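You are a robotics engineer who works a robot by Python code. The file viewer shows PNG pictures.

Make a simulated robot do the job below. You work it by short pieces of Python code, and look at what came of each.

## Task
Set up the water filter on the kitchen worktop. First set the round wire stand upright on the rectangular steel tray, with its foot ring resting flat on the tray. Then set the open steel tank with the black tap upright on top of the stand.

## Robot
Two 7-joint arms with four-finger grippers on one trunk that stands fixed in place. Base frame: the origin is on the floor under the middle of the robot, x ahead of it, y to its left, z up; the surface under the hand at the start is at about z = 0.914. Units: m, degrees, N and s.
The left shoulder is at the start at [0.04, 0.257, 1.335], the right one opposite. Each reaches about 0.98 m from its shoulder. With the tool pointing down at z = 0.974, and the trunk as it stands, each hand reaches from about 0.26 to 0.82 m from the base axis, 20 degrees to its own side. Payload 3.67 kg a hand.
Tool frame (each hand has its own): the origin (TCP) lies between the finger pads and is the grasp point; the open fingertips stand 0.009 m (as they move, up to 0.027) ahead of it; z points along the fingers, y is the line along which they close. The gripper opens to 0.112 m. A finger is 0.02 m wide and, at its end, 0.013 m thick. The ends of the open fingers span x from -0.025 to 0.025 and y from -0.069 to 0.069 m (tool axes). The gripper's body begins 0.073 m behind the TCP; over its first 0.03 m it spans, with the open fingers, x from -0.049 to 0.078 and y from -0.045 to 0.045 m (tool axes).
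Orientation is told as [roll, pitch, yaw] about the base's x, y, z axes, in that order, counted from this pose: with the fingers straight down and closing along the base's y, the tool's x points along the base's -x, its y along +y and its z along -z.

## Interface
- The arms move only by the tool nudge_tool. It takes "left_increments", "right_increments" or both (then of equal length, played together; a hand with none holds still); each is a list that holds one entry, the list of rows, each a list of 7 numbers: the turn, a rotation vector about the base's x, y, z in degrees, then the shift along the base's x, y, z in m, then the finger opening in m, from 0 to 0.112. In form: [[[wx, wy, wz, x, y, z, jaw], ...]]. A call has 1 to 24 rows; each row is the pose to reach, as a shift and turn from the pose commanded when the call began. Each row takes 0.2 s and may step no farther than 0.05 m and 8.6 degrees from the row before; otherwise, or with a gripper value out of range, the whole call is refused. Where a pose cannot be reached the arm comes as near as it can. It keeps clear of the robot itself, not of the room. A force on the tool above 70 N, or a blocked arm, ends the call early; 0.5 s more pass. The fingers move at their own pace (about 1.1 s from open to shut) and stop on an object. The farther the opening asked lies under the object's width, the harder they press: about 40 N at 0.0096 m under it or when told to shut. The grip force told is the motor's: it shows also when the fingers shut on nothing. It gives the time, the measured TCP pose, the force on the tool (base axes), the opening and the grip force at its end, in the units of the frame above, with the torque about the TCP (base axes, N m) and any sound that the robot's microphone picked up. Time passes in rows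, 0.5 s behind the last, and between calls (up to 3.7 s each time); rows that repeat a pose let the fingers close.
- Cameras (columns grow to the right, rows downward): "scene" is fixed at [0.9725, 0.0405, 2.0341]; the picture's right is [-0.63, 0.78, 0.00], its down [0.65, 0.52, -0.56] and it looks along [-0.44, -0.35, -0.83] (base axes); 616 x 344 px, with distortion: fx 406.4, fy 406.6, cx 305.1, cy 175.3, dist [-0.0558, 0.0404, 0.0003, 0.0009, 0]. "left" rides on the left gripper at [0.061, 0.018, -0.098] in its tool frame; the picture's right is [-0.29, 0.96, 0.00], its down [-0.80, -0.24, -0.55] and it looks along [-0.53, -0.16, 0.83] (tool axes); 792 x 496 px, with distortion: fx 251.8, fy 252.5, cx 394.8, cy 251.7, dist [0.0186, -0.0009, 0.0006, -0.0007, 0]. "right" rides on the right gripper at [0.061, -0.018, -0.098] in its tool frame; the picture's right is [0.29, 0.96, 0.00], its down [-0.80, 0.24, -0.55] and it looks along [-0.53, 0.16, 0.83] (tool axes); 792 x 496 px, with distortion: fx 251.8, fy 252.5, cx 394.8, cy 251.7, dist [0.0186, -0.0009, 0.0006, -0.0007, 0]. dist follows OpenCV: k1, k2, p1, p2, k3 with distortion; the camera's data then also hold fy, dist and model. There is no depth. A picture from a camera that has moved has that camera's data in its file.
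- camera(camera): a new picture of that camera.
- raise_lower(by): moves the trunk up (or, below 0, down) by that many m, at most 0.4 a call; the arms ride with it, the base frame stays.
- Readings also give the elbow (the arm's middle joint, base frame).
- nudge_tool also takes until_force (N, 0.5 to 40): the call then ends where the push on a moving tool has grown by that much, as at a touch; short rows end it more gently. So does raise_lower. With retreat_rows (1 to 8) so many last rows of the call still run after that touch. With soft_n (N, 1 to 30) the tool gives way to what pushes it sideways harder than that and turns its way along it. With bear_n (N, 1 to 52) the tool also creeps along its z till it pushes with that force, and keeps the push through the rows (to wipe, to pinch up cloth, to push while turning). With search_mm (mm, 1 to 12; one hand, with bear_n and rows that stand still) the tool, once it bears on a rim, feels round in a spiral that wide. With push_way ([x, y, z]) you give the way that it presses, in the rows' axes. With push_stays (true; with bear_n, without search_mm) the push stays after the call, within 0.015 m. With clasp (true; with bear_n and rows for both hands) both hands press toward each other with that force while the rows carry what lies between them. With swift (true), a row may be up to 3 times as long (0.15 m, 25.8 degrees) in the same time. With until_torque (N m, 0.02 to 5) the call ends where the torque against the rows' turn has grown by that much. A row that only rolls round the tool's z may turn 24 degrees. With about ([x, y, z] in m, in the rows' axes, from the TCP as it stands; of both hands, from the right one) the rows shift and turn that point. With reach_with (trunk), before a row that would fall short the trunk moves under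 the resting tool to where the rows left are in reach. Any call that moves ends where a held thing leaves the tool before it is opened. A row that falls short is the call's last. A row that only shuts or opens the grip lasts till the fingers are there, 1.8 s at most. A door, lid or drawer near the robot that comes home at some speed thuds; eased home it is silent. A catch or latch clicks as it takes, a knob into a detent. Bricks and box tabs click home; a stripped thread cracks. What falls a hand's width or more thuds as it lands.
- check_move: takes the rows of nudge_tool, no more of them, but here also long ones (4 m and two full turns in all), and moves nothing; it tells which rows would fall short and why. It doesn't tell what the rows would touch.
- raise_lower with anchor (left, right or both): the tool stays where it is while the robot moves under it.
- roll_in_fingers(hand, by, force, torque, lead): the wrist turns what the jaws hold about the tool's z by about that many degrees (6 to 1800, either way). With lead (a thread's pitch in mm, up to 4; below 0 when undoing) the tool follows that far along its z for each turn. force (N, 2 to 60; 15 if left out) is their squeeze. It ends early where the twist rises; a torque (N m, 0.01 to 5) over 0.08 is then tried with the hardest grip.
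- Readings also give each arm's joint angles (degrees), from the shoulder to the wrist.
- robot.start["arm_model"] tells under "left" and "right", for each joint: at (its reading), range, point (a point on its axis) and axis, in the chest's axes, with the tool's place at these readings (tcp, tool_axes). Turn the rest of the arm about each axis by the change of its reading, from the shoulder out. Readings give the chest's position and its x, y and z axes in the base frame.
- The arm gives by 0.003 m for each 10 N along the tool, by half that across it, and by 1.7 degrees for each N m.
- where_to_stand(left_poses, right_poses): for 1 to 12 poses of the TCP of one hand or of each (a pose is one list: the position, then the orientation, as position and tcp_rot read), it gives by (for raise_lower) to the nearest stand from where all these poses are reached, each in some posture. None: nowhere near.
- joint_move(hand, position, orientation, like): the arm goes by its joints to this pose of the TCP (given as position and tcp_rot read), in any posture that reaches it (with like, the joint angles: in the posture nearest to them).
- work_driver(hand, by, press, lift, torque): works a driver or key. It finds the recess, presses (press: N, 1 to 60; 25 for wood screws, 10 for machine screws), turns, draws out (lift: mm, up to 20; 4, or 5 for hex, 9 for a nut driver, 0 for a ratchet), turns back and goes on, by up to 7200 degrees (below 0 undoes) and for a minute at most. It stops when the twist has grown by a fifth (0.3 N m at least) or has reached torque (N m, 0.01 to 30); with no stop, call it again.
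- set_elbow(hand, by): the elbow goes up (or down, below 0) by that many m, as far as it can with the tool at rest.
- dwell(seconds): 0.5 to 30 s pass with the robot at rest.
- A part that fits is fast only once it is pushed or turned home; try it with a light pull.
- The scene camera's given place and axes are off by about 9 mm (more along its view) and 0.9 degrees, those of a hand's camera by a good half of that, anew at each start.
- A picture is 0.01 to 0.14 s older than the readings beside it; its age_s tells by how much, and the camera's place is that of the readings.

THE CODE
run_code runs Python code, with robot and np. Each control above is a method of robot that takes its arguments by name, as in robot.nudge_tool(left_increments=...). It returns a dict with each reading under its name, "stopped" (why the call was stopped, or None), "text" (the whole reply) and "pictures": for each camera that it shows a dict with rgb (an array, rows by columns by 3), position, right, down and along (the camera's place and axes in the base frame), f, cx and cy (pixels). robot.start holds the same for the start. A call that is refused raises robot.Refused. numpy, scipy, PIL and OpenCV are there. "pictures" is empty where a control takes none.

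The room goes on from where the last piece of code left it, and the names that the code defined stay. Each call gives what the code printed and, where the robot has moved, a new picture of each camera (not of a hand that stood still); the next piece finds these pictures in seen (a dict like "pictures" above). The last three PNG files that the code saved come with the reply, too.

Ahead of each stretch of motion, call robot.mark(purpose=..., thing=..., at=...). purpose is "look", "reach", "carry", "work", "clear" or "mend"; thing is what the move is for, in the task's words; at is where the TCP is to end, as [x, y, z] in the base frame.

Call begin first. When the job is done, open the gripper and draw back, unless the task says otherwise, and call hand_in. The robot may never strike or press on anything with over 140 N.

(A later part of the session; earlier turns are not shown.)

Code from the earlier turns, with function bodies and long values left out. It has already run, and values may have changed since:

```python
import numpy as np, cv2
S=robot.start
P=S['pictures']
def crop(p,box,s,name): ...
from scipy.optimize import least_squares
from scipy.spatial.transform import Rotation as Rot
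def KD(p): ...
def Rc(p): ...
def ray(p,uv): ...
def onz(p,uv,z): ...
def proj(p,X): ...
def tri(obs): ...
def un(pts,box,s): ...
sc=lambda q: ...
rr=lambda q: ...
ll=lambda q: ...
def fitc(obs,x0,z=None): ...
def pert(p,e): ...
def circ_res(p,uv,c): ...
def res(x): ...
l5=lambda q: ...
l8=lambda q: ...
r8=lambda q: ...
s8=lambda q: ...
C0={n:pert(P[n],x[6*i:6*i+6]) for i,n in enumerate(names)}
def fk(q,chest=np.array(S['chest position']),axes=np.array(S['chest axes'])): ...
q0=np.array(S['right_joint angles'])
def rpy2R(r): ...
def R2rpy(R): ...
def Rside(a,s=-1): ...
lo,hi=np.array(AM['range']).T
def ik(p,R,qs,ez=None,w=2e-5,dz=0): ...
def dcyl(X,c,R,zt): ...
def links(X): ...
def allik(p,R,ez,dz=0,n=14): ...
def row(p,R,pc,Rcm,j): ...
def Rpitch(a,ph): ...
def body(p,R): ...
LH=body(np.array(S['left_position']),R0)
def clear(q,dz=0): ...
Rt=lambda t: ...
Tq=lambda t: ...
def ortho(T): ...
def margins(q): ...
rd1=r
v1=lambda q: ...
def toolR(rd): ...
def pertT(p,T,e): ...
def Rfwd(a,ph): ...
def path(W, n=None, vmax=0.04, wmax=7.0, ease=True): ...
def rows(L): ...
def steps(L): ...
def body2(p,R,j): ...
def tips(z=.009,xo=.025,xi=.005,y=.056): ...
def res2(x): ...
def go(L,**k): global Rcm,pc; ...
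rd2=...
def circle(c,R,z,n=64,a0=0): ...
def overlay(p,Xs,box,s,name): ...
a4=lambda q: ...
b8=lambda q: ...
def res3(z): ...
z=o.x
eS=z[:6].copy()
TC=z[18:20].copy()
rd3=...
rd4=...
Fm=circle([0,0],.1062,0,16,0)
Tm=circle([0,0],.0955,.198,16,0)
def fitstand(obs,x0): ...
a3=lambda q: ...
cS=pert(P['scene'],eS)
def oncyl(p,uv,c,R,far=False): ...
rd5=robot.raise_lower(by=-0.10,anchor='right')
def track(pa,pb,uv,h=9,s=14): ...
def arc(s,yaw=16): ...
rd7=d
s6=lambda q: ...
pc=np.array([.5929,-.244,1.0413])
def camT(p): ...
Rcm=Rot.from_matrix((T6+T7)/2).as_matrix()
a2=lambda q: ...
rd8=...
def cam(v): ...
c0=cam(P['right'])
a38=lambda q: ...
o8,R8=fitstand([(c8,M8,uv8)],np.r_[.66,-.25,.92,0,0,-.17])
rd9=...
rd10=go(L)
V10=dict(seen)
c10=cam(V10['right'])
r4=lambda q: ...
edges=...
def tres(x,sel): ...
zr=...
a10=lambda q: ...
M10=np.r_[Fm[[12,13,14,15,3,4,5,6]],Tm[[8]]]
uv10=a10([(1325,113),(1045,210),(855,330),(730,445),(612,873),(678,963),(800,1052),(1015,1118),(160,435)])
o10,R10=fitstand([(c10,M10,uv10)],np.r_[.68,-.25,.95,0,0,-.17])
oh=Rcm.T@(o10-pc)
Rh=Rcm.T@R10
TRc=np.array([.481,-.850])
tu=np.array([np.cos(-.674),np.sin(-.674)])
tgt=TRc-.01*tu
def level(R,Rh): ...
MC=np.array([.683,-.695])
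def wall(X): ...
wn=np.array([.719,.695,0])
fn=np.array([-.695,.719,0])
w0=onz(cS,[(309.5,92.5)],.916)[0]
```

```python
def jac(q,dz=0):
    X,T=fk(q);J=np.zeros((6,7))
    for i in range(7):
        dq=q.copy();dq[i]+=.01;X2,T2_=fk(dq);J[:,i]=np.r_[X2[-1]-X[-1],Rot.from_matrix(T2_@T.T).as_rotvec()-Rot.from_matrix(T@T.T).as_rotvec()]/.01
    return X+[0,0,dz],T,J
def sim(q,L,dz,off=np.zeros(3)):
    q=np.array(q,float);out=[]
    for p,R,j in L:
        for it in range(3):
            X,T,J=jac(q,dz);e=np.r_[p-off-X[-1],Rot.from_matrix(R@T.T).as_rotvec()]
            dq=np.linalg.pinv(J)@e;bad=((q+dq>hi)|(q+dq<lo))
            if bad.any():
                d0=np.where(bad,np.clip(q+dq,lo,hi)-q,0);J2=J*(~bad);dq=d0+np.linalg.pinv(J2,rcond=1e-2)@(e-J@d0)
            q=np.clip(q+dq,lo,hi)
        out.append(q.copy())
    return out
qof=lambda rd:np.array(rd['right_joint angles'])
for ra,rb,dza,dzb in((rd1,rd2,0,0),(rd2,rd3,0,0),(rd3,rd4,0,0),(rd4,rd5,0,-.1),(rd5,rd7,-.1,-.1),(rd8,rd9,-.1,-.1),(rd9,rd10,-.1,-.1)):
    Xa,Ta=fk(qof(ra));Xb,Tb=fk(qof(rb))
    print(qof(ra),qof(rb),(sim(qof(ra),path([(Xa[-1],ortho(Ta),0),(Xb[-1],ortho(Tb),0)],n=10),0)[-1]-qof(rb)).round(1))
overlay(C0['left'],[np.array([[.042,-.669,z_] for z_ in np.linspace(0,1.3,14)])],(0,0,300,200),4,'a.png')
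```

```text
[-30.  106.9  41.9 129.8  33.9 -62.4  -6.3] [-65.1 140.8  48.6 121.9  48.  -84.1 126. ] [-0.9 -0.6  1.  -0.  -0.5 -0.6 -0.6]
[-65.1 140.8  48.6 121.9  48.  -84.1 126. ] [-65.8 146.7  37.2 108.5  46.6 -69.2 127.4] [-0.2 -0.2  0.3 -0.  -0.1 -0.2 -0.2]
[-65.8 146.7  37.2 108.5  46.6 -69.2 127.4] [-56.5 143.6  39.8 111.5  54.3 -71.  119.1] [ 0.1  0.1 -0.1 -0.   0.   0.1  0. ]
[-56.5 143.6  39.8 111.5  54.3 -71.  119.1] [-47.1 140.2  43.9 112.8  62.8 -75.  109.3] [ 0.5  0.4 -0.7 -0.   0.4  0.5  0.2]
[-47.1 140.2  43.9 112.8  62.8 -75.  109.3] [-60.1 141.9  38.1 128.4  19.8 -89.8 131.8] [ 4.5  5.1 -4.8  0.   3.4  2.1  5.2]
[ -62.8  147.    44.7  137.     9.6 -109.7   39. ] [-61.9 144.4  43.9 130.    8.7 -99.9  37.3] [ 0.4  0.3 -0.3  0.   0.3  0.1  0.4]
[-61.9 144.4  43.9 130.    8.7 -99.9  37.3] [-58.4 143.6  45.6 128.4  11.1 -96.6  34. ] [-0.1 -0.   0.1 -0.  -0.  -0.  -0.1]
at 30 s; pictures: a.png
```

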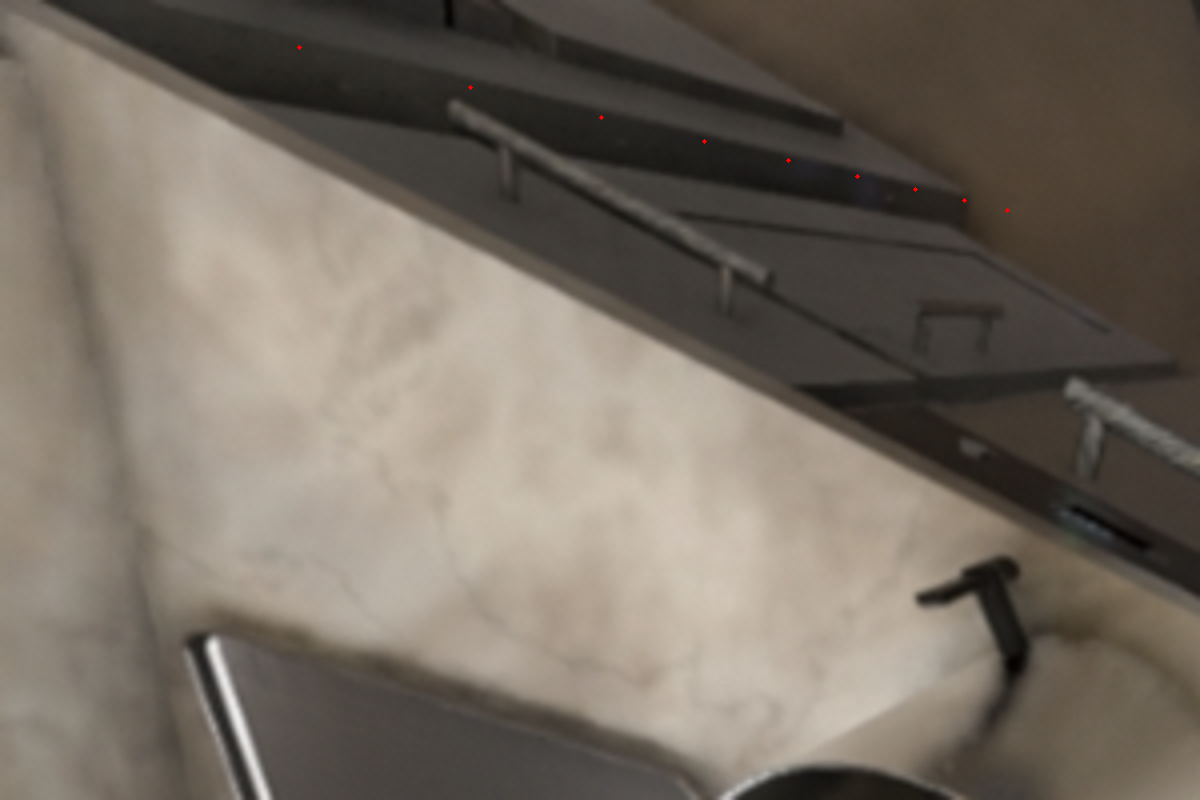

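```python
cL=pert(P['left'],z[12:18])
def vline(obs):
    A=[];b=[]
    for c,uv in obs:
        for d_ in ray(c,uv):
            n=np.array([-d_[1],d_[0]]);n/=np.linalg.norm(n);A.append(n);b.append(n@c['position'][:2])
    s=np.linalg.lstsq(np.array(A),np.array(b),rcond=None)[0];return s,np.array(A)@s-b
dc=vline([(cL,un([(300,38),(600,105),(960,190)],(0,0),4)),(cS,[(322.8,10),(322,50),(319,110)])]);print(dc,(dc[0]-w0[:2])@wn[:2],(dc[0]-w0[:2])@fn[:2])
def dfr(X):
    a=(X-w0)@wn;b=(X-w0)@fn
    d1=np.hypot(np.maximum(a+.015,0),np.maximum(b-.04,0))
    d2=np.sqrt(np.maximum(a+.04,0)**2+(b-.09)**2+(X[:,2]-1.12)**2)-.012
    return min(d1.min(),d2.min())
print('start',dfr(links(fk(q0)[0])))
def Rh_(a): return level(Rside(a),Rh)
def evalL(L,q,dz,show=False):
    Q=sim(q,L,dz);m=[]
    for (p,R,j),q in zip(L,Q):
        X,_=fk(q);X=X+[0,0,dz];St=(np.r_[Fm,Tm]@Rh.T+oh)@R.T+p
        dl=np.linalg.norm(links(X)[:,None]-(LH+[0,0,dz])[None],axis=2).min()
        m.append([dcyl(St,TC,.088,1.146),dcyl(St,MC,.064,1.11),dcyl(links(X),TC,.088,1.146),dfr(links(X)),dl,-np.linalg.norm(X[-1]-p)])
        if show:print(q.round(0),p.round(3),X[3].round(2),np.round(m[-1],3))
    return np.min(m,0).round(3),Q[-1].round(0),X[3].round(2)
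for dz in(.058,0,-.05):
 for ad in(-55,-68):
  for a1,am,bx in((-20,-38,.02),(-35,-55,.02),(-35,-55,.09),(-40,-65,.09),(-25,-45,.12)):
    Rd=Rh_(ad);pd=np.r_[tgt,.922]-Rd@oh;pu=pc+[0,0,.1+dz];zt=1.378
    W=[(pu,Rcm,0),(np.array([pu[0]+.06,pu[1]-.05,zt-.01]),Rh_(a1),0),(np.r_[(pu[:2]+pd[:2])/2+[bx,0],zt],Rh_(am),0),(np.r_[pd[:2]+[.02,.03],zt-.03],Rd,0),(np.r_[pd[:2],1.27],Rd,0),(pd,Rd,0)]
    print(dz,ad,a1,am,bx,*evalL(path(W,n=26),qof(rd10),dz))
```

```text
(array([ 0.0578, -0.6208]), array([-0.0021,  0.0005,  0.0017, -0.004 ,  0.0009,  0.0031])) 0.02476937059446698 0.0349030328756695
start 0.04525318365705642
0.058 -55 -20 -38 0.02 [ 0.039  0.063  0.162  0.046  0.131 -0.   ] [-31.  40.  25. 106. -46. -47.   4.] [-0.07 -0.49  1.15]
0.058 -55 -35 -55 0.02 [ 0.037  0.064  0.162  0.046  0.107 -0.   ] [-30.  39.  26. 106. -47. -46.   3.] [-0.07 -0.49  1.15]
0.058 -55 -35 -55 0.09 [ 0.038  0.062  0.162  0.046  0.107 -0.   ] [-31.  40.  25. 106. -46. -47.   4.] [-0.07 -0.49  1.15]
0.058 -55 -40 -65 0.09 [ 0.036  0.062  0.162  0.047  0.106 -0.   ] [-35.  46.  23. 106. -45. -51.   9.] [-0.07 -0.52  1.18]
0.058 -55 -25 -45 0.12 [ 0.044  0.061  0.162  0.044  0.122 -0.   ] [-31.  40.  25. 106. -46. -47.   4.] [-0.07 -0.5   1.16]
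0.058 -68 -20 -38 0.02 [ 0.039  0.063  0.098  0.043  0.131 -0.   ] [-24.  64.   3. 101. -32. -77.  17.] [ 0.01 -0.57  1.24]
0.058 -68 -35 -55 0.02 [ 0.037  0.064  0.098  0.044  0.107 -0.   ] [-24.  63.   4. 101. -33. -77.  16.] [ 0.01 -0.57  1.24]
0.058 -68 -35 -55 0.09 [ 0.039  0.062  0.098  0.043  0.107 -0.   ] [-24.  65.   3. 101. -32. -77.  17.] [ 0.01 -0.58  1.24]
0.058 -68 -40 -65 0.09 [ 0.037  0.062  0.098  0.042  0.106 -0.   ] [-23.  76.  -6. 101. -24. -82.  26.] [ 0.04 -0.6   1.3 ]
0.058 -68 -25 -45 0.12 [ 0.044  0.061  0.098  0.043  0.122 -0.   ] [-24.  65.   3. 101. -32. -77.  18.] [ 0.01 -0.58  1.24]
0 -55 -20 -38 0.02 [ 0.039  0.063  0.162  0.045  0.081 -0.   ] [-30.  39.  31. 112. -37. -47.  -8.] [-0.07 -0.49  1.09]
0 -55 -35 -55 0.02 [ 0.037  0.064  0.162  0.047  0.061 -0.   ] [-29.  36.  32. 112. -37. -45. -11.] [-0.07 -0.48  1.08]
0 -55 -35 -55 0.09 [ 0.038  0.061  0.162  0.047  0.061 -0.   ] [-29.  37.  32. 112. -37. -46. -10.] [-0.07 -0.48  1.09]
0 -55 -40 -65 0.09 [ 0.037  0.062  0.162  0.044  0.058 -0.   ] [-30.  39.  31. 112. -37. -47.  -8.] [-0.07 -0.49  1.09]
0 -55 -25 -45 0.12 [ 0.045  0.06   0.162  0.046  0.074 -0.   ] [-30.  38.  32. 112. -37. -46.  -9.] [-0.07 -0.49  1.09]
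0 -68 -20 -38 0.02 [ 0.039  0.063  0.098  0.043  0.081 -0.   ] [-30.  64.  15. 107. -29. -77.  10.] [-0.   -0.58  1.19]
0 -68 -35 -55 0.02 [ 0.037  0.064  0.098  0.044  0.061 -0.   ] [-28.  61.  15. 107. -30. -76.   8.] [-0.01 -0.57  1.18]
0 -68 -35 -55 0.09 [ 0.039  0.061  0.098  0.044  0.061 -0.   ] [-29.  62.  15. 107. -30. -76.   8.] [-0.01 -0.57  1.18]
0 -68 -40 -65 0.09 [ 0.037  0.061  0.098  0.043  0.058 -0.   ] [-30.  65.  15. 107. -28. -77.  10.] [-0.   -0.58  1.19]
0 -68 -25 -45 0.12 [ 0.045  0.06   0.098  0.044  0.074 -0.   ] [-29.  63.  15. 107. -30. -76.   9.] [-0.01 -0.57  1.18]
-0.05 -55 -20 -38 0.02 [ 0.039  0.063  0.162  0.044  0.041 -0.   ] [-29.  39.  36. 116. -29. -48. -17.] [-0.06 -0.49  1.04]
-0.05 -55 -35 -55 0.02 [ 0.037  0.063  0.162  0.047  0.029 -0.   ] [-27.  36.  36. 116. -29. -47. -21.] [-0.06 -0.48  1.03]
-0.05 -55 -35 -55 0.09 [ 0.038  0.061  0.162  0.046  0.029 -0.   ] [-28.  37.  36. 116. -29. -47. -20.] [-0.06 -0.48  1.03]
-0.05 -55 -40 -65 0.09 [ 0.038  0.062  0.162  0.049  0.024 -0.   ] [-27.  36.  36. 116. -29. -47. -21.] [-0.06 -0.48  1.03]
-0.05 -55 -25 -45 0.12 [ 0.045  0.061  0.162  0.046  0.034 -0.   ] [-28.  38.  36. 116. -29. -48. -19.] [-0.06 -0.49  1.04]
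-0.05 -68 -20 -38 0.02 [ 0.039  0.063  0.098  0.043  0.042 -0.   ] [-32.  63.  23. 111. -26. -77.   3.] [-0.01 -0.58  1.14]
-0.05 -68 -35 -55 0.02 [ 0.037  0.064  0.098  0.045  0.029 -0.   ] [-29.  60.  23. 111. -27. -75.  -0.] [-0.01 -0.57  1.13]
-0.05 -68 -35 -55 0.09 [ 0.039  0.061  0.098  0.045  0.029 -0.   ] [-29.  60.  23. 111. -27. -75.  -0.] [-0.01 -0.57  1.13]
-0.05 -68 -40 -65 0.09 [ 0.038  0.061  0.098  0.046  0.024 -0.   ] [-29.  60.  22. 111. -28. -75.  -1.] [-0.01 -0.57  1.12]
-0.05 -68 -25 -45 0.12 [ 0.045  0.061  0.098  0.044  0.034 -0.   ] [-30.  61.  23. 111. -27. -76.   1.] [-0.01 -0.57  1.13]
at 30 s; pictures: none, as the robot has not moved
```

```python
def elbow_up(q,by):
    q=q.copy();X0,T0_=fk(q);z0=X0[3,2]
    for it in range(120):
        X,T,J=jac(q);n=np.linalg.svd(J)[2][-1]
        g=fk(q+n*.1)[0][3,2]-X[3,2]
        if abs(g)<2e-5:break
        qn_=q+n*np.sign(g*by)*2;qn_=sim(qn_,[(X0[-1],ortho(T0_),0)],0)[-1]
        if (qn_>=hi-1).any() or (qn_<=lo+1).any():break
        q=qn_
        if abs(fk(q)[0][3,2]-z0)>=abs(by):break
    return q
dz=.058
for ad in(-55,-62):
    Rd=Rh_(ad);pd=np.r_[tgt,.922]-Rd@oh;pu=pc+[0,0,.1+dz];zt=1.378
    W=[(pu,Rcm,0),(np.array([pu[0]+.05,pu[1]-.05,zt-.01]),Rh_(-27),0),(np.r_[(pu[:2]+pd[:2])/2+[.07,0],zt],Rh_(-50),0),(np.r_[pd[:2]+[.02,.03],zt-.03],Rd,0),(np.r_[pd[:2],1.27],Rd,0),(pd,Rd,0)]
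    L=path(W,n=26);Q=sim(qof(rd10),L,dz)
    for k in(7,9,10,11):
      for by in(.1,.15,.25):
        q=elbow_up(Q[k],by)
        print(ad,k,L[k][0].round(2),'before',round(dfr(links(fk(Q[k])[0]+[0,0,dz])),3),'up',round(fk(q)[0][3,2]-fk(Q[k])[0][3,2],3),q.round(0),*evalL(L[k+1:],q,dz))
```

```text
-55 7 [ 0.63 -0.38  1.38] before 0.239 up 0.088 [-35. 145.  23. 121.  33. -91.  40.] [ 0.041  0.062  0.162  0.056  0.179 -0.   ] [ -6.  99. -43. 106. -21. -77.  52.] [ 0.07 -0.61  1.42]
-55 7 [ 0.63 -0.38  1.38] before 0.239 up 0.088 [-35. 145.  23. 121.  33. -91.  40.] [ 0.041  0.062  0.162  0.056  0.179 -0.   ] [ -6.  99. -43. 106. -21. -77.  52.] [ 0.07 -0.61  1.42]
-55 7 [ 0.63 -0.38  1.38] before 0.239 up 0.088 [-35. 145.  23. 121.  33. -91.  40.] [ 0.041  0.062  0.162  0.056  0.179 -0.   ] [ -6.  99. -43. 106. -21. -77.  52.] [ 0.07 -0.61  1.42]
-55 9 [ 0.6  -0.46  1.38] before 0.179 up 0.101 [-29. 138.  15. 122.  30. -91.  38.] [ 0.049  0.062  0.162  0.055  0.229 -0.   ] [ -5.  99. -44. 106. -21. -77.  52.] [ 0.07 -0.61  1.42]
-55 9 [ 0.6  -0.46  1.38] before 0.179 up 0.129 [-27. 145.  11. 122.  34. -87.  44.] [ 0.049  0.062  0.162  0.067  0.229 -0.   ] [-17. 101. -34. 106. -19. -78.  54.] [ 0.08 -0.61  1.43]
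-55 9 [ 0.6  -0.46  1.38] before 0.179 up 0.129 [-27. 145.  11. 122.  34. -87.  44.] [ 0.049  0.062  0.162  0.067  0.229 -0.   ] [-17. 101. -34. 106. -19. -78.  54.] [ 0.08 -0.61  1.43]
-55 10 [ 0.59 -0.5   1.38] before 0.145 up 0.104 [-25. 132.  11. 123.  25. -90.  35.] [ 0.063  0.062  0.162  0.053  0.26  -0.   ] [ -2.  98. -47. 106. -21. -77.  51.] [ 0.06 -0.61  1.42]
-55 10 [ 0.59 -0.5   1.38] before 0.145 up 0.154 [-23. 145.   5. 123.  33. -84.  45.] [ 0.063  0.062  0.162  0.073  0.26  -0.   ] [-21. 102. -32. 106. -18. -78.  56.] [ 0.09 -0.6   1.44]
-55 10 [ 0.59 -0.5   1.38] before 0.145 up 0.154 [-23. 145.   5. 123.  33. -84.  45.] [ 0.063  0.062  0.162  0.073  0.26  -0.   ] [-21. 102. -32. 106. -18. -78.  56.] [ 0.09 -0.6   1.44]
-55 11 [ 0.58 -0.53  1.38] before 0.108 up 0.1 [-21. 123.   8. 124.  19. -89.  29.] [ 0.087  0.062  0.162  0.049  0.292 -0.   ] [  4.  97. -52. 106. -22. -77.  50.] [ 0.06 -0.61  1.41]
-55 11 [ 0.58 -0.53  1.38] before 0.108 up 0.152 [-19. 134.   2. 124.  25. -85.  39.] [ 0.087  0.062  0.162  0.059  0.292 -0.   ] [-10.  99. -40. 106. -20. -77.  53.] [ 0.07 -0.61  1.42]
-55 11 [ 0.58 -0.53  1.38] before 0.108 up 0.191 [-19. 145.  -2. 124.  31. -81.  48.] [ 0.087  0.062  0.162  0.081  0.29  -0.   ] [-25. 104. -29. 106. -17. -79.  57.] [ 0.1  -0.6   1.44]
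-62 7 [ 0.63 -0.38  1.38] before 0.238 up 0.088 [-35. 145.  23. 121.  32. -90.  40.] [ 0.041  0.062  0.126  0.058  0.18  -0.   ] [-18.  93. -25. 104. -16. -82.  44.] [ 0.07 -0.61  1.39]
-62 7 [ 0.63 -0.38  1.38] before 0.238 up 0.088 [-35. 145.  23. 121.  32. -90.  40.] [ 0.041  0.062  0.126  0.058  0.18  -0.   ] [-18.  93. -25. 104. -16. -82.  44.] [ 0.07 -0.61  1.39]
-62 7 [ 0.63 -0.38  1.38] before 0.238 up 0.088 [-35. 145.  23. 121.  32. -90.  40.] [ 0.041  0.062  0.126  0.058  0.18  -0.   ] [-18.  93. -25. 104. -16. -82.  44.] [ 0.07 -0.61  1.39]
-62 9 [ 0.61 -0.46  1.38] before 0.183 up 0.101 [-29. 139.  15. 121.  30. -90.  38.] [ 0.051  0.062  0.126  0.057  0.227 -0.   ] [-18.  93. -26. 104. -16. -82.  44.] [ 0.07 -0.61  1.39]
-62 9 [ 0.61 -0.46  1.38] before 0.183 up 0.129 [-27. 146.  11. 121.  34. -86.  44.] [ 0.051  0.062  0.126  0.086  0.227 -0.   ] [-38. 101. -11. 104. -10. -83.  51.] [ 0.1  -0.6   1.42]
-62 9 [ 0.61 -0.46  1.38] before 0.183 up 0.129 [-27. 146.  11. 121.  34. -86.  44.] [ 0.051  0.062  0.126  0.086  0.227 -0.   ] [-38. 101. -11. 104. -10. -83.  51.] [ 0.1  -0.6   1.42]
-62 10 [ 0.6  -0.49  1.38] before 0.155 up 0.103 [-27. 134.  12. 122.  27. -90.  36.] [ 0.065  0.062  0.126  0.056  0.254 -0.   ] [-14.  93. -30. 104. -17. -81.  43.] [ 0.07 -0.61  1.39]
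-62 10 [ 0.6  -0.49  1.38] before 0.155 up 0.146 [-24. 145.   6. 122.  33. -85.  45.] [ 0.065  0.062  0.126  0.098  0.254 -0.   ] [-41. 104. -10. 104.  -8. -84.  54.] [ 0.12 -0.6   1.43]
-62 10 [ 0.6  -0.49  1.38] before 0.155 up 0.146 [-24. 145.   6. 122.  33. -85.  45.] [ 0.065  0.062  0.126  0.098  0.254 -0.   ] [-41. 104. -10. 104.  -8. -84.  54.] [ 0.12 -0.6   1.43]
-62 11 [ 0.58 -0.53  1.38] before 0.124 up 0.104 [-23. 128.   9. 122.  23. -90.  32.] [ 0.087  0.062  0.126  0.055  0.285 -0.   ] [ -9.  92. -34. 103. -17. -81.  43.] [ 0.07 -0.61  1.38]
-62 11 [ 0.58 -0.53  1.38] before 0.124 up 0.152 [-21. 139.   3. 122.  30. -85.  42.] [ 0.087  0.062  0.126  0.071  0.285 -0.   ] [-33.  97. -13. 104. -13. -83.  48.] [ 0.09 -0.61  1.41]
-62 11 [ 0.58 -0.53  1.38] before 0.124 up 0.175 [-21. 146.  -0. 122.  33. -82.  47.] [ 0.087  0.062  0.126  0.12   0.283 -0.   ] [-44. 109. -11. 104.  -5. -84.  58.] [ 0.14 -0.59  1.45]
at 30 s; pictures: none, as the robot has not moved
```

```python
def Rdown(yaw): return rpy2R([0,0,yaw])
def slerp(A,B,t): return Rot.from_rotvec(t*Rot.from_matrix(B@A.T).as_rotvec()).as_matrix()@A
uvec=lambda a:np.array([np.cos(np.radians(a)),np.sin(np.radians(a))])
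def evalF(L,q,dz,show=False):
    Q=sim(q,L,dz);m=[]
    for (p,R,j),q in zip(L,Q):
        X,_=fk(q);X=X+[0,0,dz];dl=np.linalg.norm(links(X)[:,None]-(LH+[0,0,dz])[None],axis=2).min()
        m.append([dcyl(links(X),TC,.088,1.146),dfr(links(X)),dl,-np.linalg.norm(X[-1]-p)])
        if show:print(q.round(0),p.round(3),X[3].round(2),np.round(m[-1],3))
    return np.min(m,0).round(3),Q[-1]
dz=.058
for ad,pm,am in((-60,[.60,-.56],-58),(-60,[.62,-.60],-60),(-63,[.62,-.62],-65),(-56,[.62,-.62],-65),(-63,[.58,-.58],-70)):
    Rd=Rh_(ad);pd=np.r_[tgt,.922]-Rd@oh;pu=pc+[0,0,.1+dz];zt=1.378;pm=np.r_[pm,zt]
    L1=path([(pu,Rcm,0),(np.array([pu[0]+.035,pu[1]-.05,zt-.01]),Rh_(-25),0),(pm,Rh_(am),0)],n=14)
    m1=evalL(L1,qof(rd10),dz);qa=sim(qof(rd10),L1,dz)[-1];qb=elbow_up(qa,.3)
    L2=path([(pm,Rh_(am),0),(np.r_[pd[:2]+[.02,.02],zt-.03],Rd,0),(np.r_[pd[:2],1.27],Rd,0),(pd,Rd,0)],n=14)
    m2=evalL(L2,qb,dz);qc=sim(qb,L2,dz)[-1]
    print(ad,pm,am,m1[0],round(fk(qb)[0][3,2]-fk(qa)[0][3,2],3),m2)
    for thp in(110,140,165):
        Rp=Rdown(thp-90);pp=np.r_[TC+.086*uvec(thp),1.13];Rq=Rdown(thp-120);pq=np.r_[tgt+.086*uvec(thp-30),1.327]
        pb=pd-.055*Rd[:,2]
        L3=path([(pd,Rd,.05),(pb,Rd,.05),(np.r_[(pb[:2]*.65+pp[:2]*.35),1.2],slerp(Rd,Rp,.6),.05),(pp+[0,0,.09],Rp,.04),(pp,Rp,.04)],n=18)
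        m3,qd=evalF(L3,qc,dz)
        L4=path([(pp,Rp,0),(pp+[0,-.03,.2],Rp,0),(pq+[0,.1,.05],Rq,0),(pq+[0,0,.04],Rq,0),(pq,Rq,0)],n=16)
        m4,qe_=evalF(L4,qd,dz);print('     ',thp,m3,qd.round(0),m4,qe_.round(0))
```

```text
-60 [ 0.6   -0.56   1.378] -58 [ 0.037  0.077  0.232  0.14   0.126 -0.   ] 0.156 (array([ 0.1  ,  0.066,  0.136,  0.097,  0.281, -0.   ]), array([-37., 105., -15., 104., -10., -83.,  55.]), array([ 0.12, -0.6 ,  1.44]))
      110 [ 0.1    0.098  0.2   -0.   ] [-35. 131.  17. 119. 112. -55.  21.] [ 0.169  0.103  0.201 -0.   ] [-24. 117.  10.  57. 120. -90. -15.]
      140 [ 0.111  0.098  0.224 -0.   ] [-24. 141.   1. 125. 122. -44. -17.] [ 0.168  0.12   0.226 -0.   ] [ -9. 124. -15.  66. 131. -83. -48.]
      165 [ 0.119  0.098  0.256 -0.   ] [-19. 139.  -6. 126. 121. -44. -46.] [ 0.168  0.106  0.258 -0.   ] [ -4. 124. -22.  67. 132. -83. -76.]
-60 [ 0.62  -0.6    1.378] -60 [ 0.037  0.077  0.231  0.145  0.125 -0.   ] 0.148 (array([ 0.139,  0.067,  0.136,  0.104,  0.309, -0.   ]), array([-39., 107., -15., 104.,  -9., -83.,  57.]), array([ 0.12, -0.6 ,  1.44]))
      110 [ 0.1    0.105  0.2   -0.   ] [-34. 132.  17. 119. 112. -55.  21.] [ 0.169  0.105  0.201 -0.   ] [-24. 118.   9.  57. 120. -90. -15.]
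      140 [ 0.111  0.105  0.224 -0.   ] [-24. 141.   1. 125. 122. -44. -17.] [ 0.168  0.12   0.226 -0.   ] [ -9. 124. -15.  66. 131. -83. -48.]
      165 [ 0.119  0.105  0.256 -0.   ] [-19. 139.  -6. 126. 121. -44. -46.] [ 0.168  0.106  0.258 -0.   ] [ -4. 124. -22.  67. 132. -83. -76.]
-63 [ 0.62  -0.62   1.378] -65 [ 0.037  0.076  0.231  0.157  0.124 -0.   ] 0.137 (array([ 0.154,  0.068,  0.121,  0.13 ,  0.317, -0.   ]), array([-46., 111.,  -9., 103.,  -2., -85.,  59.]), array([ 0.15, -0.59,  1.45]))
      110 [ 0.085  0.112  0.2   -0.   ] [-36. 129.  19. 119. 110. -57.  22.] [ 0.169  0.098  0.201 -0.   ] [-24. 116.  12.  57. 117. -91. -14.]
      140 [ 0.096  0.128  0.224 -0.   ] [-24. 141.   1. 125. 122. -44. -17.] [ 0.168  0.119  0.226 -0.   ] [ -9. 124. -15.  66. 131. -83. -48.]
      165 [ 0.102  0.128  0.256 -0.   ] [-18. 138.  -5. 126. 120. -44. -46.] [ 0.168  0.106  0.258 -0.   ] [ -4. 124. -22.  67. 132. -83. -76.]
-56 [ 0.62  -0.62   1.378] -65 [ 0.037  0.076  0.231  0.157  0.124 -0.   ] 0.137 (array([ 0.154,  0.068,  0.157,  0.082,  0.318, -0.   ]), array([-27., 104., -26., 105., -16., -80.,  57.]), array([ 0.1 , -0.6 ,  1.44]))
      110 [ 0.119  0.085  0.2   -0.   ] [-33. 135.  14. 119. 116. -51.  19.] [ 0.169  0.116  0.201 -0.   ] [-23. 120.   5.  57. 124. -88. -16.]
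      140 [ 0.131  0.085  0.224 -0.   ] [-24. 141.   1. 125. 122. -43. -17.] [ 0.168  0.121  0.226 -0.   ] [-10. 124. -15.  66. 131. -83. -48.]
      165 [ 0.139  0.085  0.256 -0.   ] [-19. 139.  -6. 126. 121. -43. -46.] [ 0.168  0.107  0.258 -0.   ] [ -4. 124. -22.  67. 132. -83. -76.]
-63 [ 0.58  -0.58   1.378] -70 [ 0.037  0.077  0.232  0.161  0.125 -0.   ] 0.137 (array([ 0.11 ,  0.069,  0.121,  0.113,  0.282, -0.   ]), array([-45., 107.,  -8., 103.,  -5., -85.,  56.]), array([ 0.13, -0.59,  1.44]))
      110 [ 0.085  0.103  0.2   -0.   ] [-36. 128.  21. 119. 108. -58.  22.] [ 0.169  0.096  0.201 -0.   ] [-25. 115.  14.  57. 116. -92. -14.]
      140 [ 0.096  0.111  0.224 -0.   ] [-24. 141.   1. 125. 122. -44. -17.] [ 0.168  0.119  0.226 -0.   ] [ -9. 124. -15.  66. 131. -83. -48.]
      165 [ 0.102  0.111  0.256 -0.   ] [-18. 138.  -5. 126. 120. -44. -46.] [ 0.168  0.106  0.258 -0.   ] [ -4. 124. -22.  67. 132. -83. -76.]
at 30 s; pictures: none, as the robot has not moved
```

```python
ad,am=-61,-63
Rd=Rh_(ad);pd=np.r_[tgt,.922]-Rd@oh;zt=1.378;pm=np.array([.60,-.64,zt])
robot.mark(purpose='carry',thing='round wire stand',at=pd.tolist())
rd11=robot.raise_lower(by=.155);print({k:rd11[k] for k in('right_position','right_force','right_ft_torque','right_width','stopped','chest position','right_joint angles')})
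pc=pc+[0,0,.155];dz=rd11['chest position'][2]-S['chest position'][2]
L1=path([(pc,Rcm,0),(np.array([pc[0]+.035,pc[1]-.05,zt-.008]),Rh_(-25),0),(pm,Rh_(am),0)],n=19)
t=robot.check_move(right_increments=rows(L1))['text'];print(t,steps(L1),evalL(L1,qof(rd11),dz))
if t.startswith('every') and rd11['stopped'] is None and abs(rd11['right_width']-.0198)<.001 and np.linalg.norm(pc-rd11['right_position'])<.006:
    rd12=go(L1)
```

```text
{'right_position': [0.6109, -0.1922, 1.3026], 'right_force': [0.0, -0.6, -6.9], 'right_ft_torque': [0.41, 0.51, 0.01], 'right_width': 0.0198, 'stopped': None, 'chest position': [0.0072, -0.0014, 1.3889], 'right_joint angles': [-58.7, 143.5, 45.7, 128.4, 10.9, -96.8, 33.8]}
every row is in reach (np.float64(0.0374), np.float64(3.11), 19) (array([ 0.038,  0.077,  0.231,  0.118,  0.121, -0.   ]), array([-39., 107.,  30., 108.,  10., -90.,  13.]), array([ 0.14, -0.59,  1.46]))
time_s: 37.2
right_position: [0.6004, -0.6414, 1.3773]
right_tcp_rot: [-89.7, -0.8, 27.0]
right_force: [0.4, 0.4, -7.4]
right_ft_torque: [0.66, 0.08, -0.01]
right_width: 0.0198
right_gripper_force: 39.4
right_joint angles: [-36.7, 106.2, 29.2, 109.3, 9.6, -90.1, 13.2]
right_elbow: [0.1249, -0.591, 1.463]
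right joints allow a turn about the tool's z of: [160.0, -210.0]
trunk travel left (down, up): [-0.51, 0.003] 
stopped: None
at 37 s; pictures: scene, right, left
```

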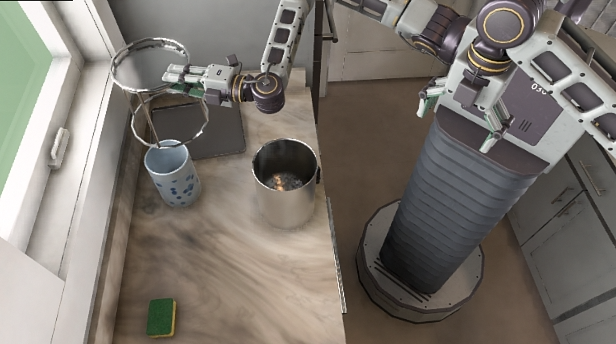

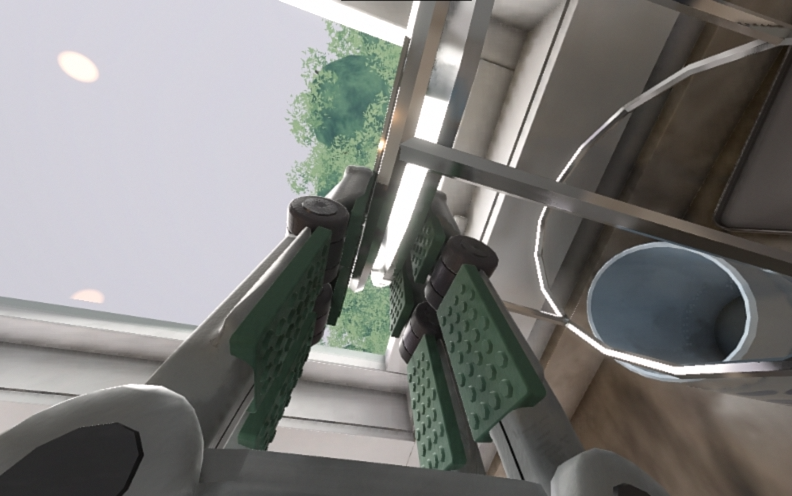

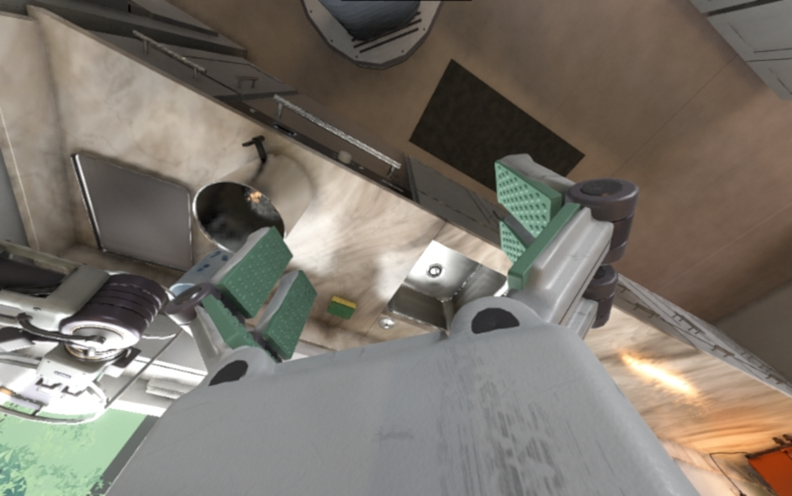

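```python
V12=dict(seen)
qb=elbow_up(qof(rd12),.3);by=fk(qb)[0][3,2]-fk(qof(rd12))[0][3,2];print(by,qb.round(0))
rd13=robot.set_elbow(hand='right',by=float(round(by-.005,3)));print({k:rd13[k] for k in('right_position','right_tcp_rot','right_force','right_width','stopped','right_elbow','right_joint angles')})
L2=path([(pc,Rcm,0),(np.r_[pd[:2]+[.02,.02],zt-.03],Rd,0),(np.r_[pd[:2],1.27],Rd,0),(pd+[0,0,.035],Rd,0)],n=14)
m=evalL(L2,qof(rd13),dz);t=robot.check_move(right_increments=rows(L2))['text'];print(t,steps(L2),m)
if t.startswith('every') and m[0][3]>.1 and np.linalg.norm(pc-rd13['right_position'])<.006:
    rd14=go(L2)
```

```text
0.1764626868073873 [-24. 146.  -7. 109.  36. -76.  46.]
{'right_position': [0.6004, -0.6401, 1.3773], 'right_tcp_rot': [-89.9, -0.4, 27.0], 'right_force': [-0.2, -0.7, -6.9], 'right_width': 0.0198, 'stopped': None, 'right_elbow': [0.137, -0.5773, 1.4981], 'right_joint angles': [-29.1, 112.5, 17.8, 109.3, 14.4, -89.0, 18.9]}
every row is in reach (np.float64(0.0356), np.float64(0.5), 14) (array([ 0.165,  0.068,  0.131,  0.05 ,  0.313, -0.085]), array([  6.,  98., -47., 108., -14., -80.,  43.]), array([ 0.06, -0.61,  1.42]))
at 40 s; pictures: scene
```

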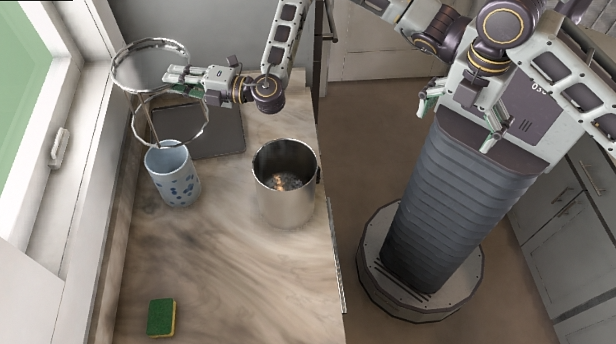

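```python
print(rd13['text'])
```

```text
time_s: 40.3
left_position: [0.4274, -0.0442, 1.5132]
left_tcp_rot: [0.1, 0.1, 0.0]
left_force: [-0.3, -0.5, -0.5]
left_ft_torque: [0.03, -0.01, 0.0]
left_width: 0.1121
left_gripper_force: 0.0
left_joint angles: [116.3, 13.4, -70.6, 85.9, -63.8, 115.1, -97.1]
left_elbow: [0.3496, 0.3088, 1.5541]
right_position: [0.6004, -0.6401, 1.3773]
right_tcp_rot: [-89.9, -0.4, 27.0]
right_force: [-0.2, -0.7, -6.9]
right_ft_torque: [0.59, 0.06, -0.04]
right_width: 0.0198
right_gripper_force: 39.6
right_joint angles: [-29.1, 112.5, 17.8, 109.3, 14.4, -89.0, 18.9]
right_elbow: [0.137, -0.5773, 1.4981]
trunk travel left (down, up): [-0.51, 0.003]
chest position: [0.0069, -0.0035, 1.3879]
chest axes: [[1.0, 0.0, -0.0049], [0.0, 1.0, 0.0029], [0.0049, -0.0029, 1.0]]
at 40 s; pictures: none, as the robot has not moved
```

```python
rd13=robot.set_elbow(hand='right',by=.14);print({k:rd13[k] for k in('time_s','right_position','right_tcp_rot','right_force','right_width','stopped','right_elbow','right_joint angles')})
m=evalL(L2,qof(rd13),dz);t=robot.check_move(right_increments=rows(L2))['text'];print(t,steps(L2),m)
if t.startswith('every') and m[0][3]>.1 and np.linalg.norm(pc-rd13['right_position'])<.006:
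    rd14=go(L2)
```

```text
{'time_s': 43.0, 'right_position': [0.6004, -0.6401, 1.3773], 'right_tcp_rot': [-89.9, -0.4, 27.0], 'right_force': [-0.2, -0.2, -7.1], 'right_width': 0.0198, 'stopped': None, 'right_elbow': [0.1365, -0.5741, 1.5033], 'right_joint angles': [-28.6, 113.1, 17.0, 109.3, 14.9, -88.9, 19.4]}
every row is in reach (np.float64(0.0356), np.float64(0.5), 14) (array([ 0.165,  0.068,  0.131,  0.04 ,  0.344, -0.   ]), array([ 21.,  97., -61., 108., -15., -80.,  41.]), array([ 0.05, -0.61,  1.41]))
at 43 s; pictures: scene
```

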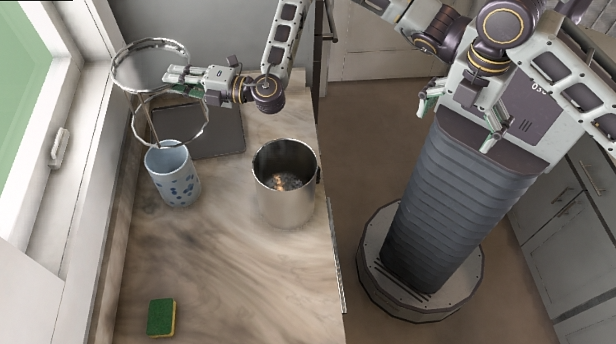

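```python
eL=z[12:18];cL2=pert(V12['left'],eL)
def vl(xy): return np.array([[xy[0],xy[1],z_] for z_ in np.linspace(0,1.3,14)])
edge=np.array([w0+wn*s for s in np.linspace(0,.6,7)]);back=np.array([w0-fn*s for s in np.linspace(0,.6,7)])
overlay(cL2,[vl([.022,-.648]),edge,back],(0,0,300,260),4,'a.png')
overlay(pert(seen['scene'],eS),[],(270,0,380,130),9,'b.png')
def elbowpts(q,dz):
    X,T=fk(q);X=X+[0,0,dz];a=np.cross(X[3]-X[1],X[5]-X[3]);a/=np.linalg.norm(a);u=(X[3]-X[1]);u/=np.linalg.norm(u);v=np.cross(a,u);t=np.linspace(0,2*np.pi,24)
    return np.concatenate([X[3]+h*a+.047*(np.outer(np.cos(t),u)+np.outer(np.sin(t),v)) for h in(-.055,0,.055)])
def dfr2(X,off=.05):
    a=(X-w0)@wn;b=(X-w0)@fn
    return min(np.hypot(np.maximum(a+off,0),np.maximum(b-.043,0)).min(),np.hypot(np.maximum(a+.02,0),np.maximum(b-.005,0)).min())
print('start',dfr2(elbowpts(q0,0)))
for ad_ in(-45,-53,-61,-68):
  for zl in(zt-.03,zt+.06,zt+.15):
    Rd_=Rh_(ad_);pd_=np.r_[tgt,.922]-Rd_@oh
    La=path([(pc,Rcm,0),(np.r_[pd_[:2]+[.01,.01],zl],Rd_,0),(np.r_[pd_[:2],1.27],Rd_,0),(pd_,Rd_,0)],n=40)
    q=qof(rd13);Q=[]
    for p,R,j in La:q,e=ik(p,R,q);Q.append(q)
    print(ad_,round(zl,2),np.round([dfr2(elbowpts(q,dz)) for q in Q[::3]],3),Q[-1].round(0))
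```

```text
start 0.015438512805321759
-45 1.35 [0.06  0.019 0.027 0.051 0.076 0.093 0.098 0.09  0.074 0.059 0.046 0.033 0.023 0.02 ] [ 33. 108. -79. 112. -31. -64.  54.]
-45 1.44 [0.059 0.015 0.021 0.031 0.043 0.05  0.062 0.085 0.114 0.138 0.159 0.18  0.201 0.213] [-19.  18.  44. 112. -10. -22. -54.]
-45 1.53 [0.059 0.017 0.017 0.026 0.028 0.029 0.038 0.058 0.091 0.129 0.16  0.188 0.214 0.228] [-16.  15.  46. 112.  -4. -22. -64.]
-53 1.35 [0.061 0.024 0.019 0.027 0.041 0.055 0.066 0.083 0.098 0.111 0.124 0.137 0.151 0.16 ] [-25.  29.  35. 112. -35. -38. -20.]
-53 1.44 [0.06  0.023 0.018 0.025 0.031 0.035 0.046 0.067 0.092 0.113 0.133 0.153 0.174 0.186] [-20.  23.  37. 112. -33. -34. -30.]
-53 1.53 [0.06  0.026 0.014 0.019 0.023 0.026 0.036 0.05  0.077 0.109 0.137 0.166 0.195 0.213] [-15.  18.  39. 112. -30. -31. -40.]
-61 1.35 [0.062 0.028 0.019 0.023 0.031 0.037 0.038 0.032 0.025 0.018 0.014 0.012 0.011 0.012] [ 15. 100. -54. 110. -13. -79.  41.]
-61 1.44 [0.061 0.026 0.014 0.022 0.026 0.027 0.034 0.047 0.064 0.079 0.092 0.104 0.116 0.122] [-23.  36.  27. 110. -40. -53. -12.]
-61 1.53 [0.061 0.029 0.015 0.014 0.016 0.018 0.025 0.043 0.059 0.081 0.101 0.12  0.139 0.149] [-19.  30.  29. 110. -42. -49. -18.]
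-68 1.35 [0.063 0.035 0.016 0.02  0.021 0.022 0.022 0.019 0.018 0.016 0.017 0.016 0.015 0.017] [  9.  94. -44. 107.  -9. -85.  35.]
-68 1.44 [0.062 0.032 0.015 0.015 0.019 0.021 0.028 0.033 0.042 0.05  0.057 0.064 0.071 0.075] [-21.  47.  19. 107. -39. -68.  -4.]
-68 1.53 [0.062 0.035 0.025 0.016 0.015 0.015 0.019 0.031 0.047 0.058 0.069 0.081 0.092 0.098] [-18.  41.  21. 107. -41. -65.  -9.]
at 43 s; pictures: a.png, b.png
```

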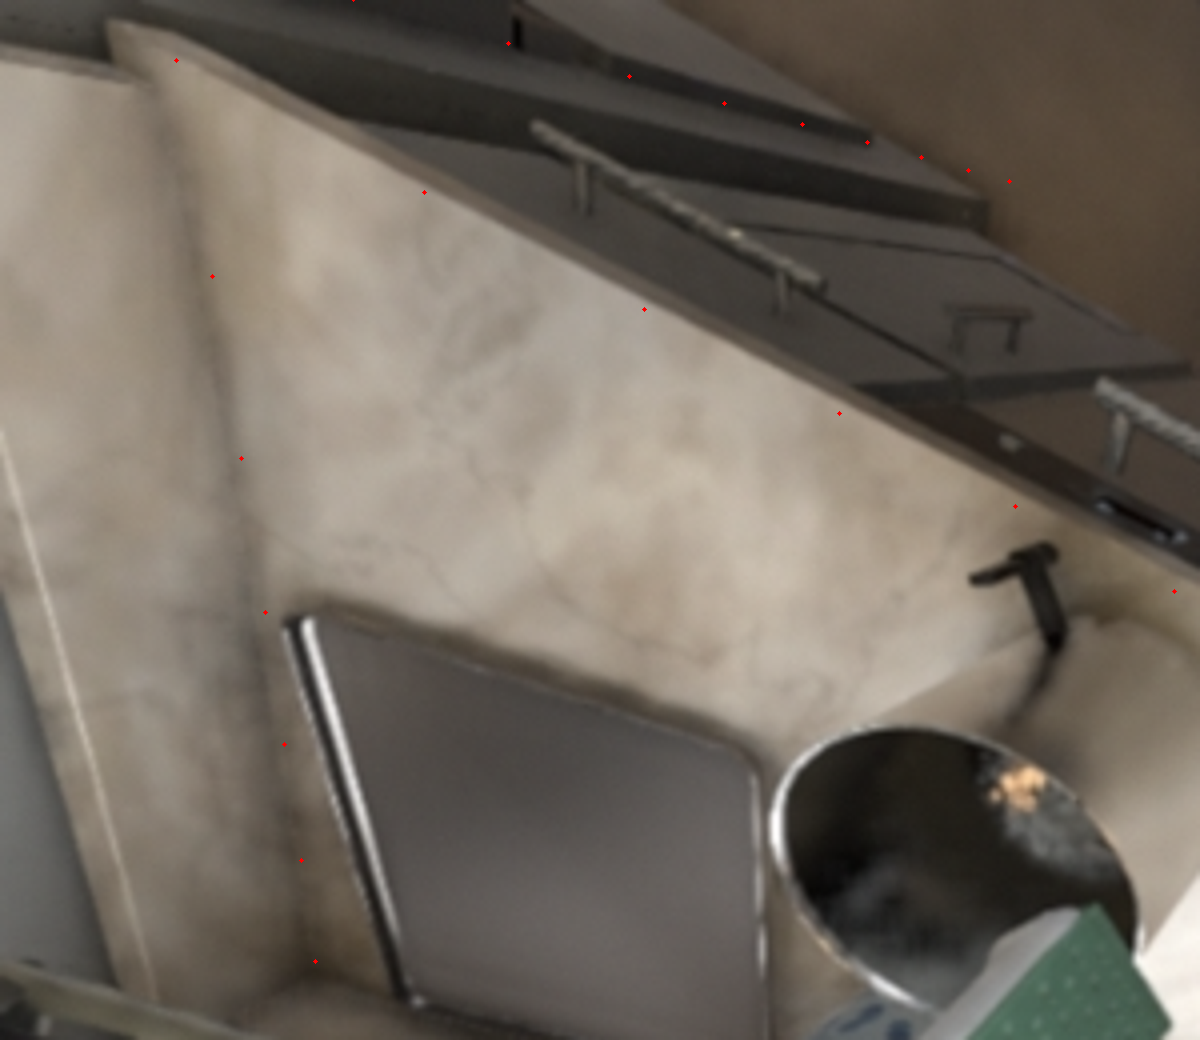

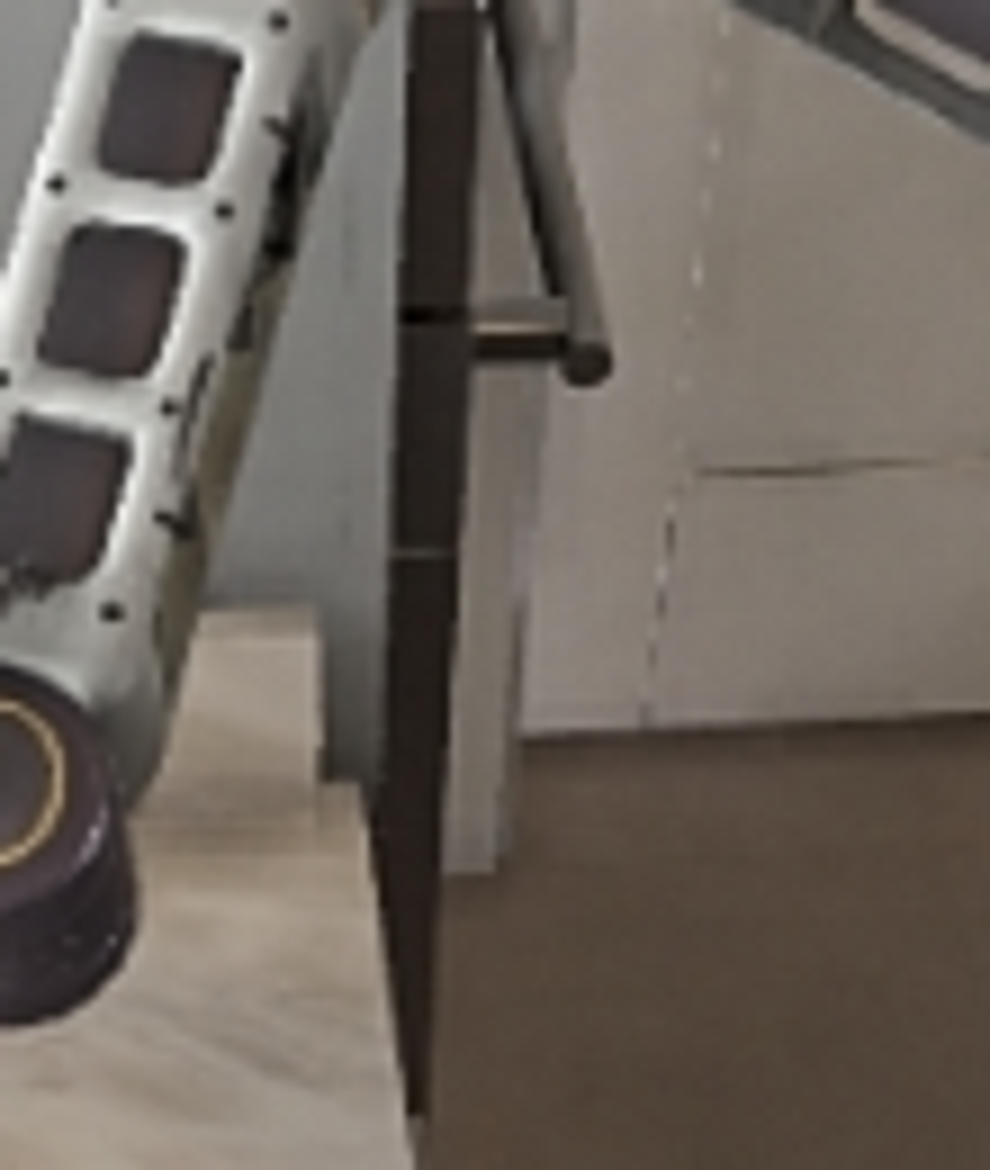

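```python
s9=lambda q:un(q,(270,0),9);l4=lambda q:un(q,(0,0),4)
print('counter corner',onz(cS,s9([358,785]),.916),onz(cL2,l4([110,20]),.916))
for nm,a,b in(('door',[(535,5),(700,70),(870,130)],[(476,50),(458,550),(432,1100)]),('panel',[(200,12),(600,112),(985,200)],[(407,50),(392,450),(383,750)])):
    s_,e_=vline([(cL2,l4(a)),(cS,s9(b))]);print(nm,s_,e_,(s_-w0[:2])@wn[:2],(s_-w0[:2])@fn[:2],np.linalg.norm(s_-[.042,-.2575]))
print('door bottom',tri([(cL2,l4([872,131])),(cS,s9([430,1115]))]),'gap',tri([(cL2,l4([517,8])),(cS,s9([456,552]))]))
```

```text
counter corner [[ 0.0401 -0.6837  0.916 ]] [[ 0.0454 -0.6787  0.916 ]]
door [-0.0142 -0.6769] [ 0.0076 -0.0003 -0.0069 -0.0036  0.0003  0.0029] -0.06595814137667083 0.04466003295478395 0.423122012870896
panel [ 0.0355 -0.675 ] [ 0.0013 -0.0012 -0.0001 -0.0003 -0.0003  0.0006] -0.028927259029974103 0.011485967782746966 0.41753859947807814
door bottom (array([ 0.1774, -0.4492,  0.9071]), [array([-36.8,  16.1]), array([18.2, 15.3])]) gap (array([ 0.1757, -0.4462,  1.1653]), [array([-86.5,  20.5]), array([22.7, 25.1])])
at 43 s; pictures: none, as the robot has not moved
```

```python
def seq(ad_,thp):
    Rd_=Rh_(ad_);pd_=np.r_[tgt,.922]-Rd_@oh
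    Rp=Rdown(thp-90);pp=np.r_[TC+.086*uvec(thp),1.13];Rq=Rdown(thp-120);pq=np.r_[tgt+.086*uvec(thp-30),1.327];pb=pd_-.055*Rd_[:,2]
    return [[(pc,Rcm,0),(np.r_[pd_[:2]+[.02,.02],zt-.04],Rd_,0),(np.r_[pd_[:2],1.27],Rd_,0),(pd_,Rd_,0)],
      [(pd_,Rd_,.05),(pb,Rd_,.05),(np.r_[(pb[:2]*.65+pp[:2]*.35),1.2],slerp(Rd_,Rp,.6),.05),(pp+[0,0,.09],Rp,.04),(pp,Rp,.04)],
      [(pp,Rp,0),(pp+[0,-.03,.2],Rp,0),(pq+[0,.1,.05],Rq,0),(pq+[0,0,.04],Rq,0),(pq,Rq,0)]]
for ad_ in(-53,-61):
  for thp in(125,150):
    Ws=seq(ad_,thp);q=qof(rd13);print(ad_,thp,robot.check_move(right_increments=rows(sum([W[1:] for W in Ws],[])))['text'][:150])
    for W in Ws:
        Q=[];em=0
        for p,R,j in path(W,n=24):q,e=ik(p,R,q,dz=dz);Q.append(q);em=max(em,e)
        print('   ',Q[-1].round(0),round(em,4),'maxstep',np.abs(np.diff(Q,axis=0)).max().round(1),'fr',round(min(dfr2(elbowpts(q,dz)) for q in Q),3),'tank',round(min(dcyl(links(fk(q)[0]+[0,0,dz]),TC,.088,1.146) for q in Q),3),np.array(Q)[::3,1].round(0))
```

```text
-53 125 every row is in reach
    [  8.  99. -57. 106. -24. -75.  52.] 0.0 maxstep 15.1 fr 0.012 tank 0.172 [112. 111. 122. 125. 123. 116. 109. 101.]
    [-32. 125.  17. 122. 107. -59.   8.] 0.0 maxstep 14.6 fr 0.011 tank 0.139 [ 99. 102. 112. 123. 122. 113. 122. 124.]
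    [-15. 112.   8.  63. 113. -93. -27.] 0.0 maxstep 8.0 fr 0.034 tank 0.162 [124. 122. 121. 119. 115. 113. 114. 115.]
-53 150 every row is in reach
    [  8.  99. -57. 106. -24. -75.  52.] 0.0 maxstep 15.1 fr 0.012 tank 0.172 [112. 111. 122. 125. 123. 116. 109. 101.]
    [-21. 135.   0. 126. 116. -47. -26.] 0.0 maxstep 17.2 fr 0.011 tank 0.15 [ 99. 102. 113. 130. 145. 138. 134. 135.]
    [ -5. 122. -16.  67. 127. -85. -58.] 0.0 maxstep 7.6 fr 0.05 tank 0.162 [135. 134. 134. 134. 133. 131. 127. 123.]
-61 125 every row is in reach
    [  2.  93. -45. 104. -17. -81.  44.] 0.0 maxstep 15.4 fr 0.017 tank 0.131 [112. 106. 116. 120. 118. 111. 104.  96.]
    [-34. 121.  20. 122. 104. -62.   9.] 0.0 maxstep 18.7 fr 0.015 tank 0.1 [ 94.  95. 105. 116. 114. 106. 119. 120.]
    [-17. 109.  15.  63. 108. -96. -26.] 0.0 maxstep 8.0 fr 0.033 tank 0.162 [121. 118. 118. 115. 110. 108. 110. 112.]
-61 150 every row is in reach
    [  2.  93. -45. 104. -17. -81.  44.] 0.0 maxstep 15.4 fr 0.017 tank 0.131 [112. 106. 116. 120. 118. 111. 104.  96.]
    [-22. 122.   6. 126. 106. -58. -20.] 0.0 maxstep 13.5 fr 0.017 tank 0.109 [ 94.  96. 107. 122. 129. 123. 122. 122.]
    [ -2. 114.  -8.  67. 116. -91. -54.] 0.0 maxstep 7.6 fr 0.033 tank 0.162 [122. 121. 122. 121. 120. 120. 118. 116.]
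at 43 s; pictures: scene
```

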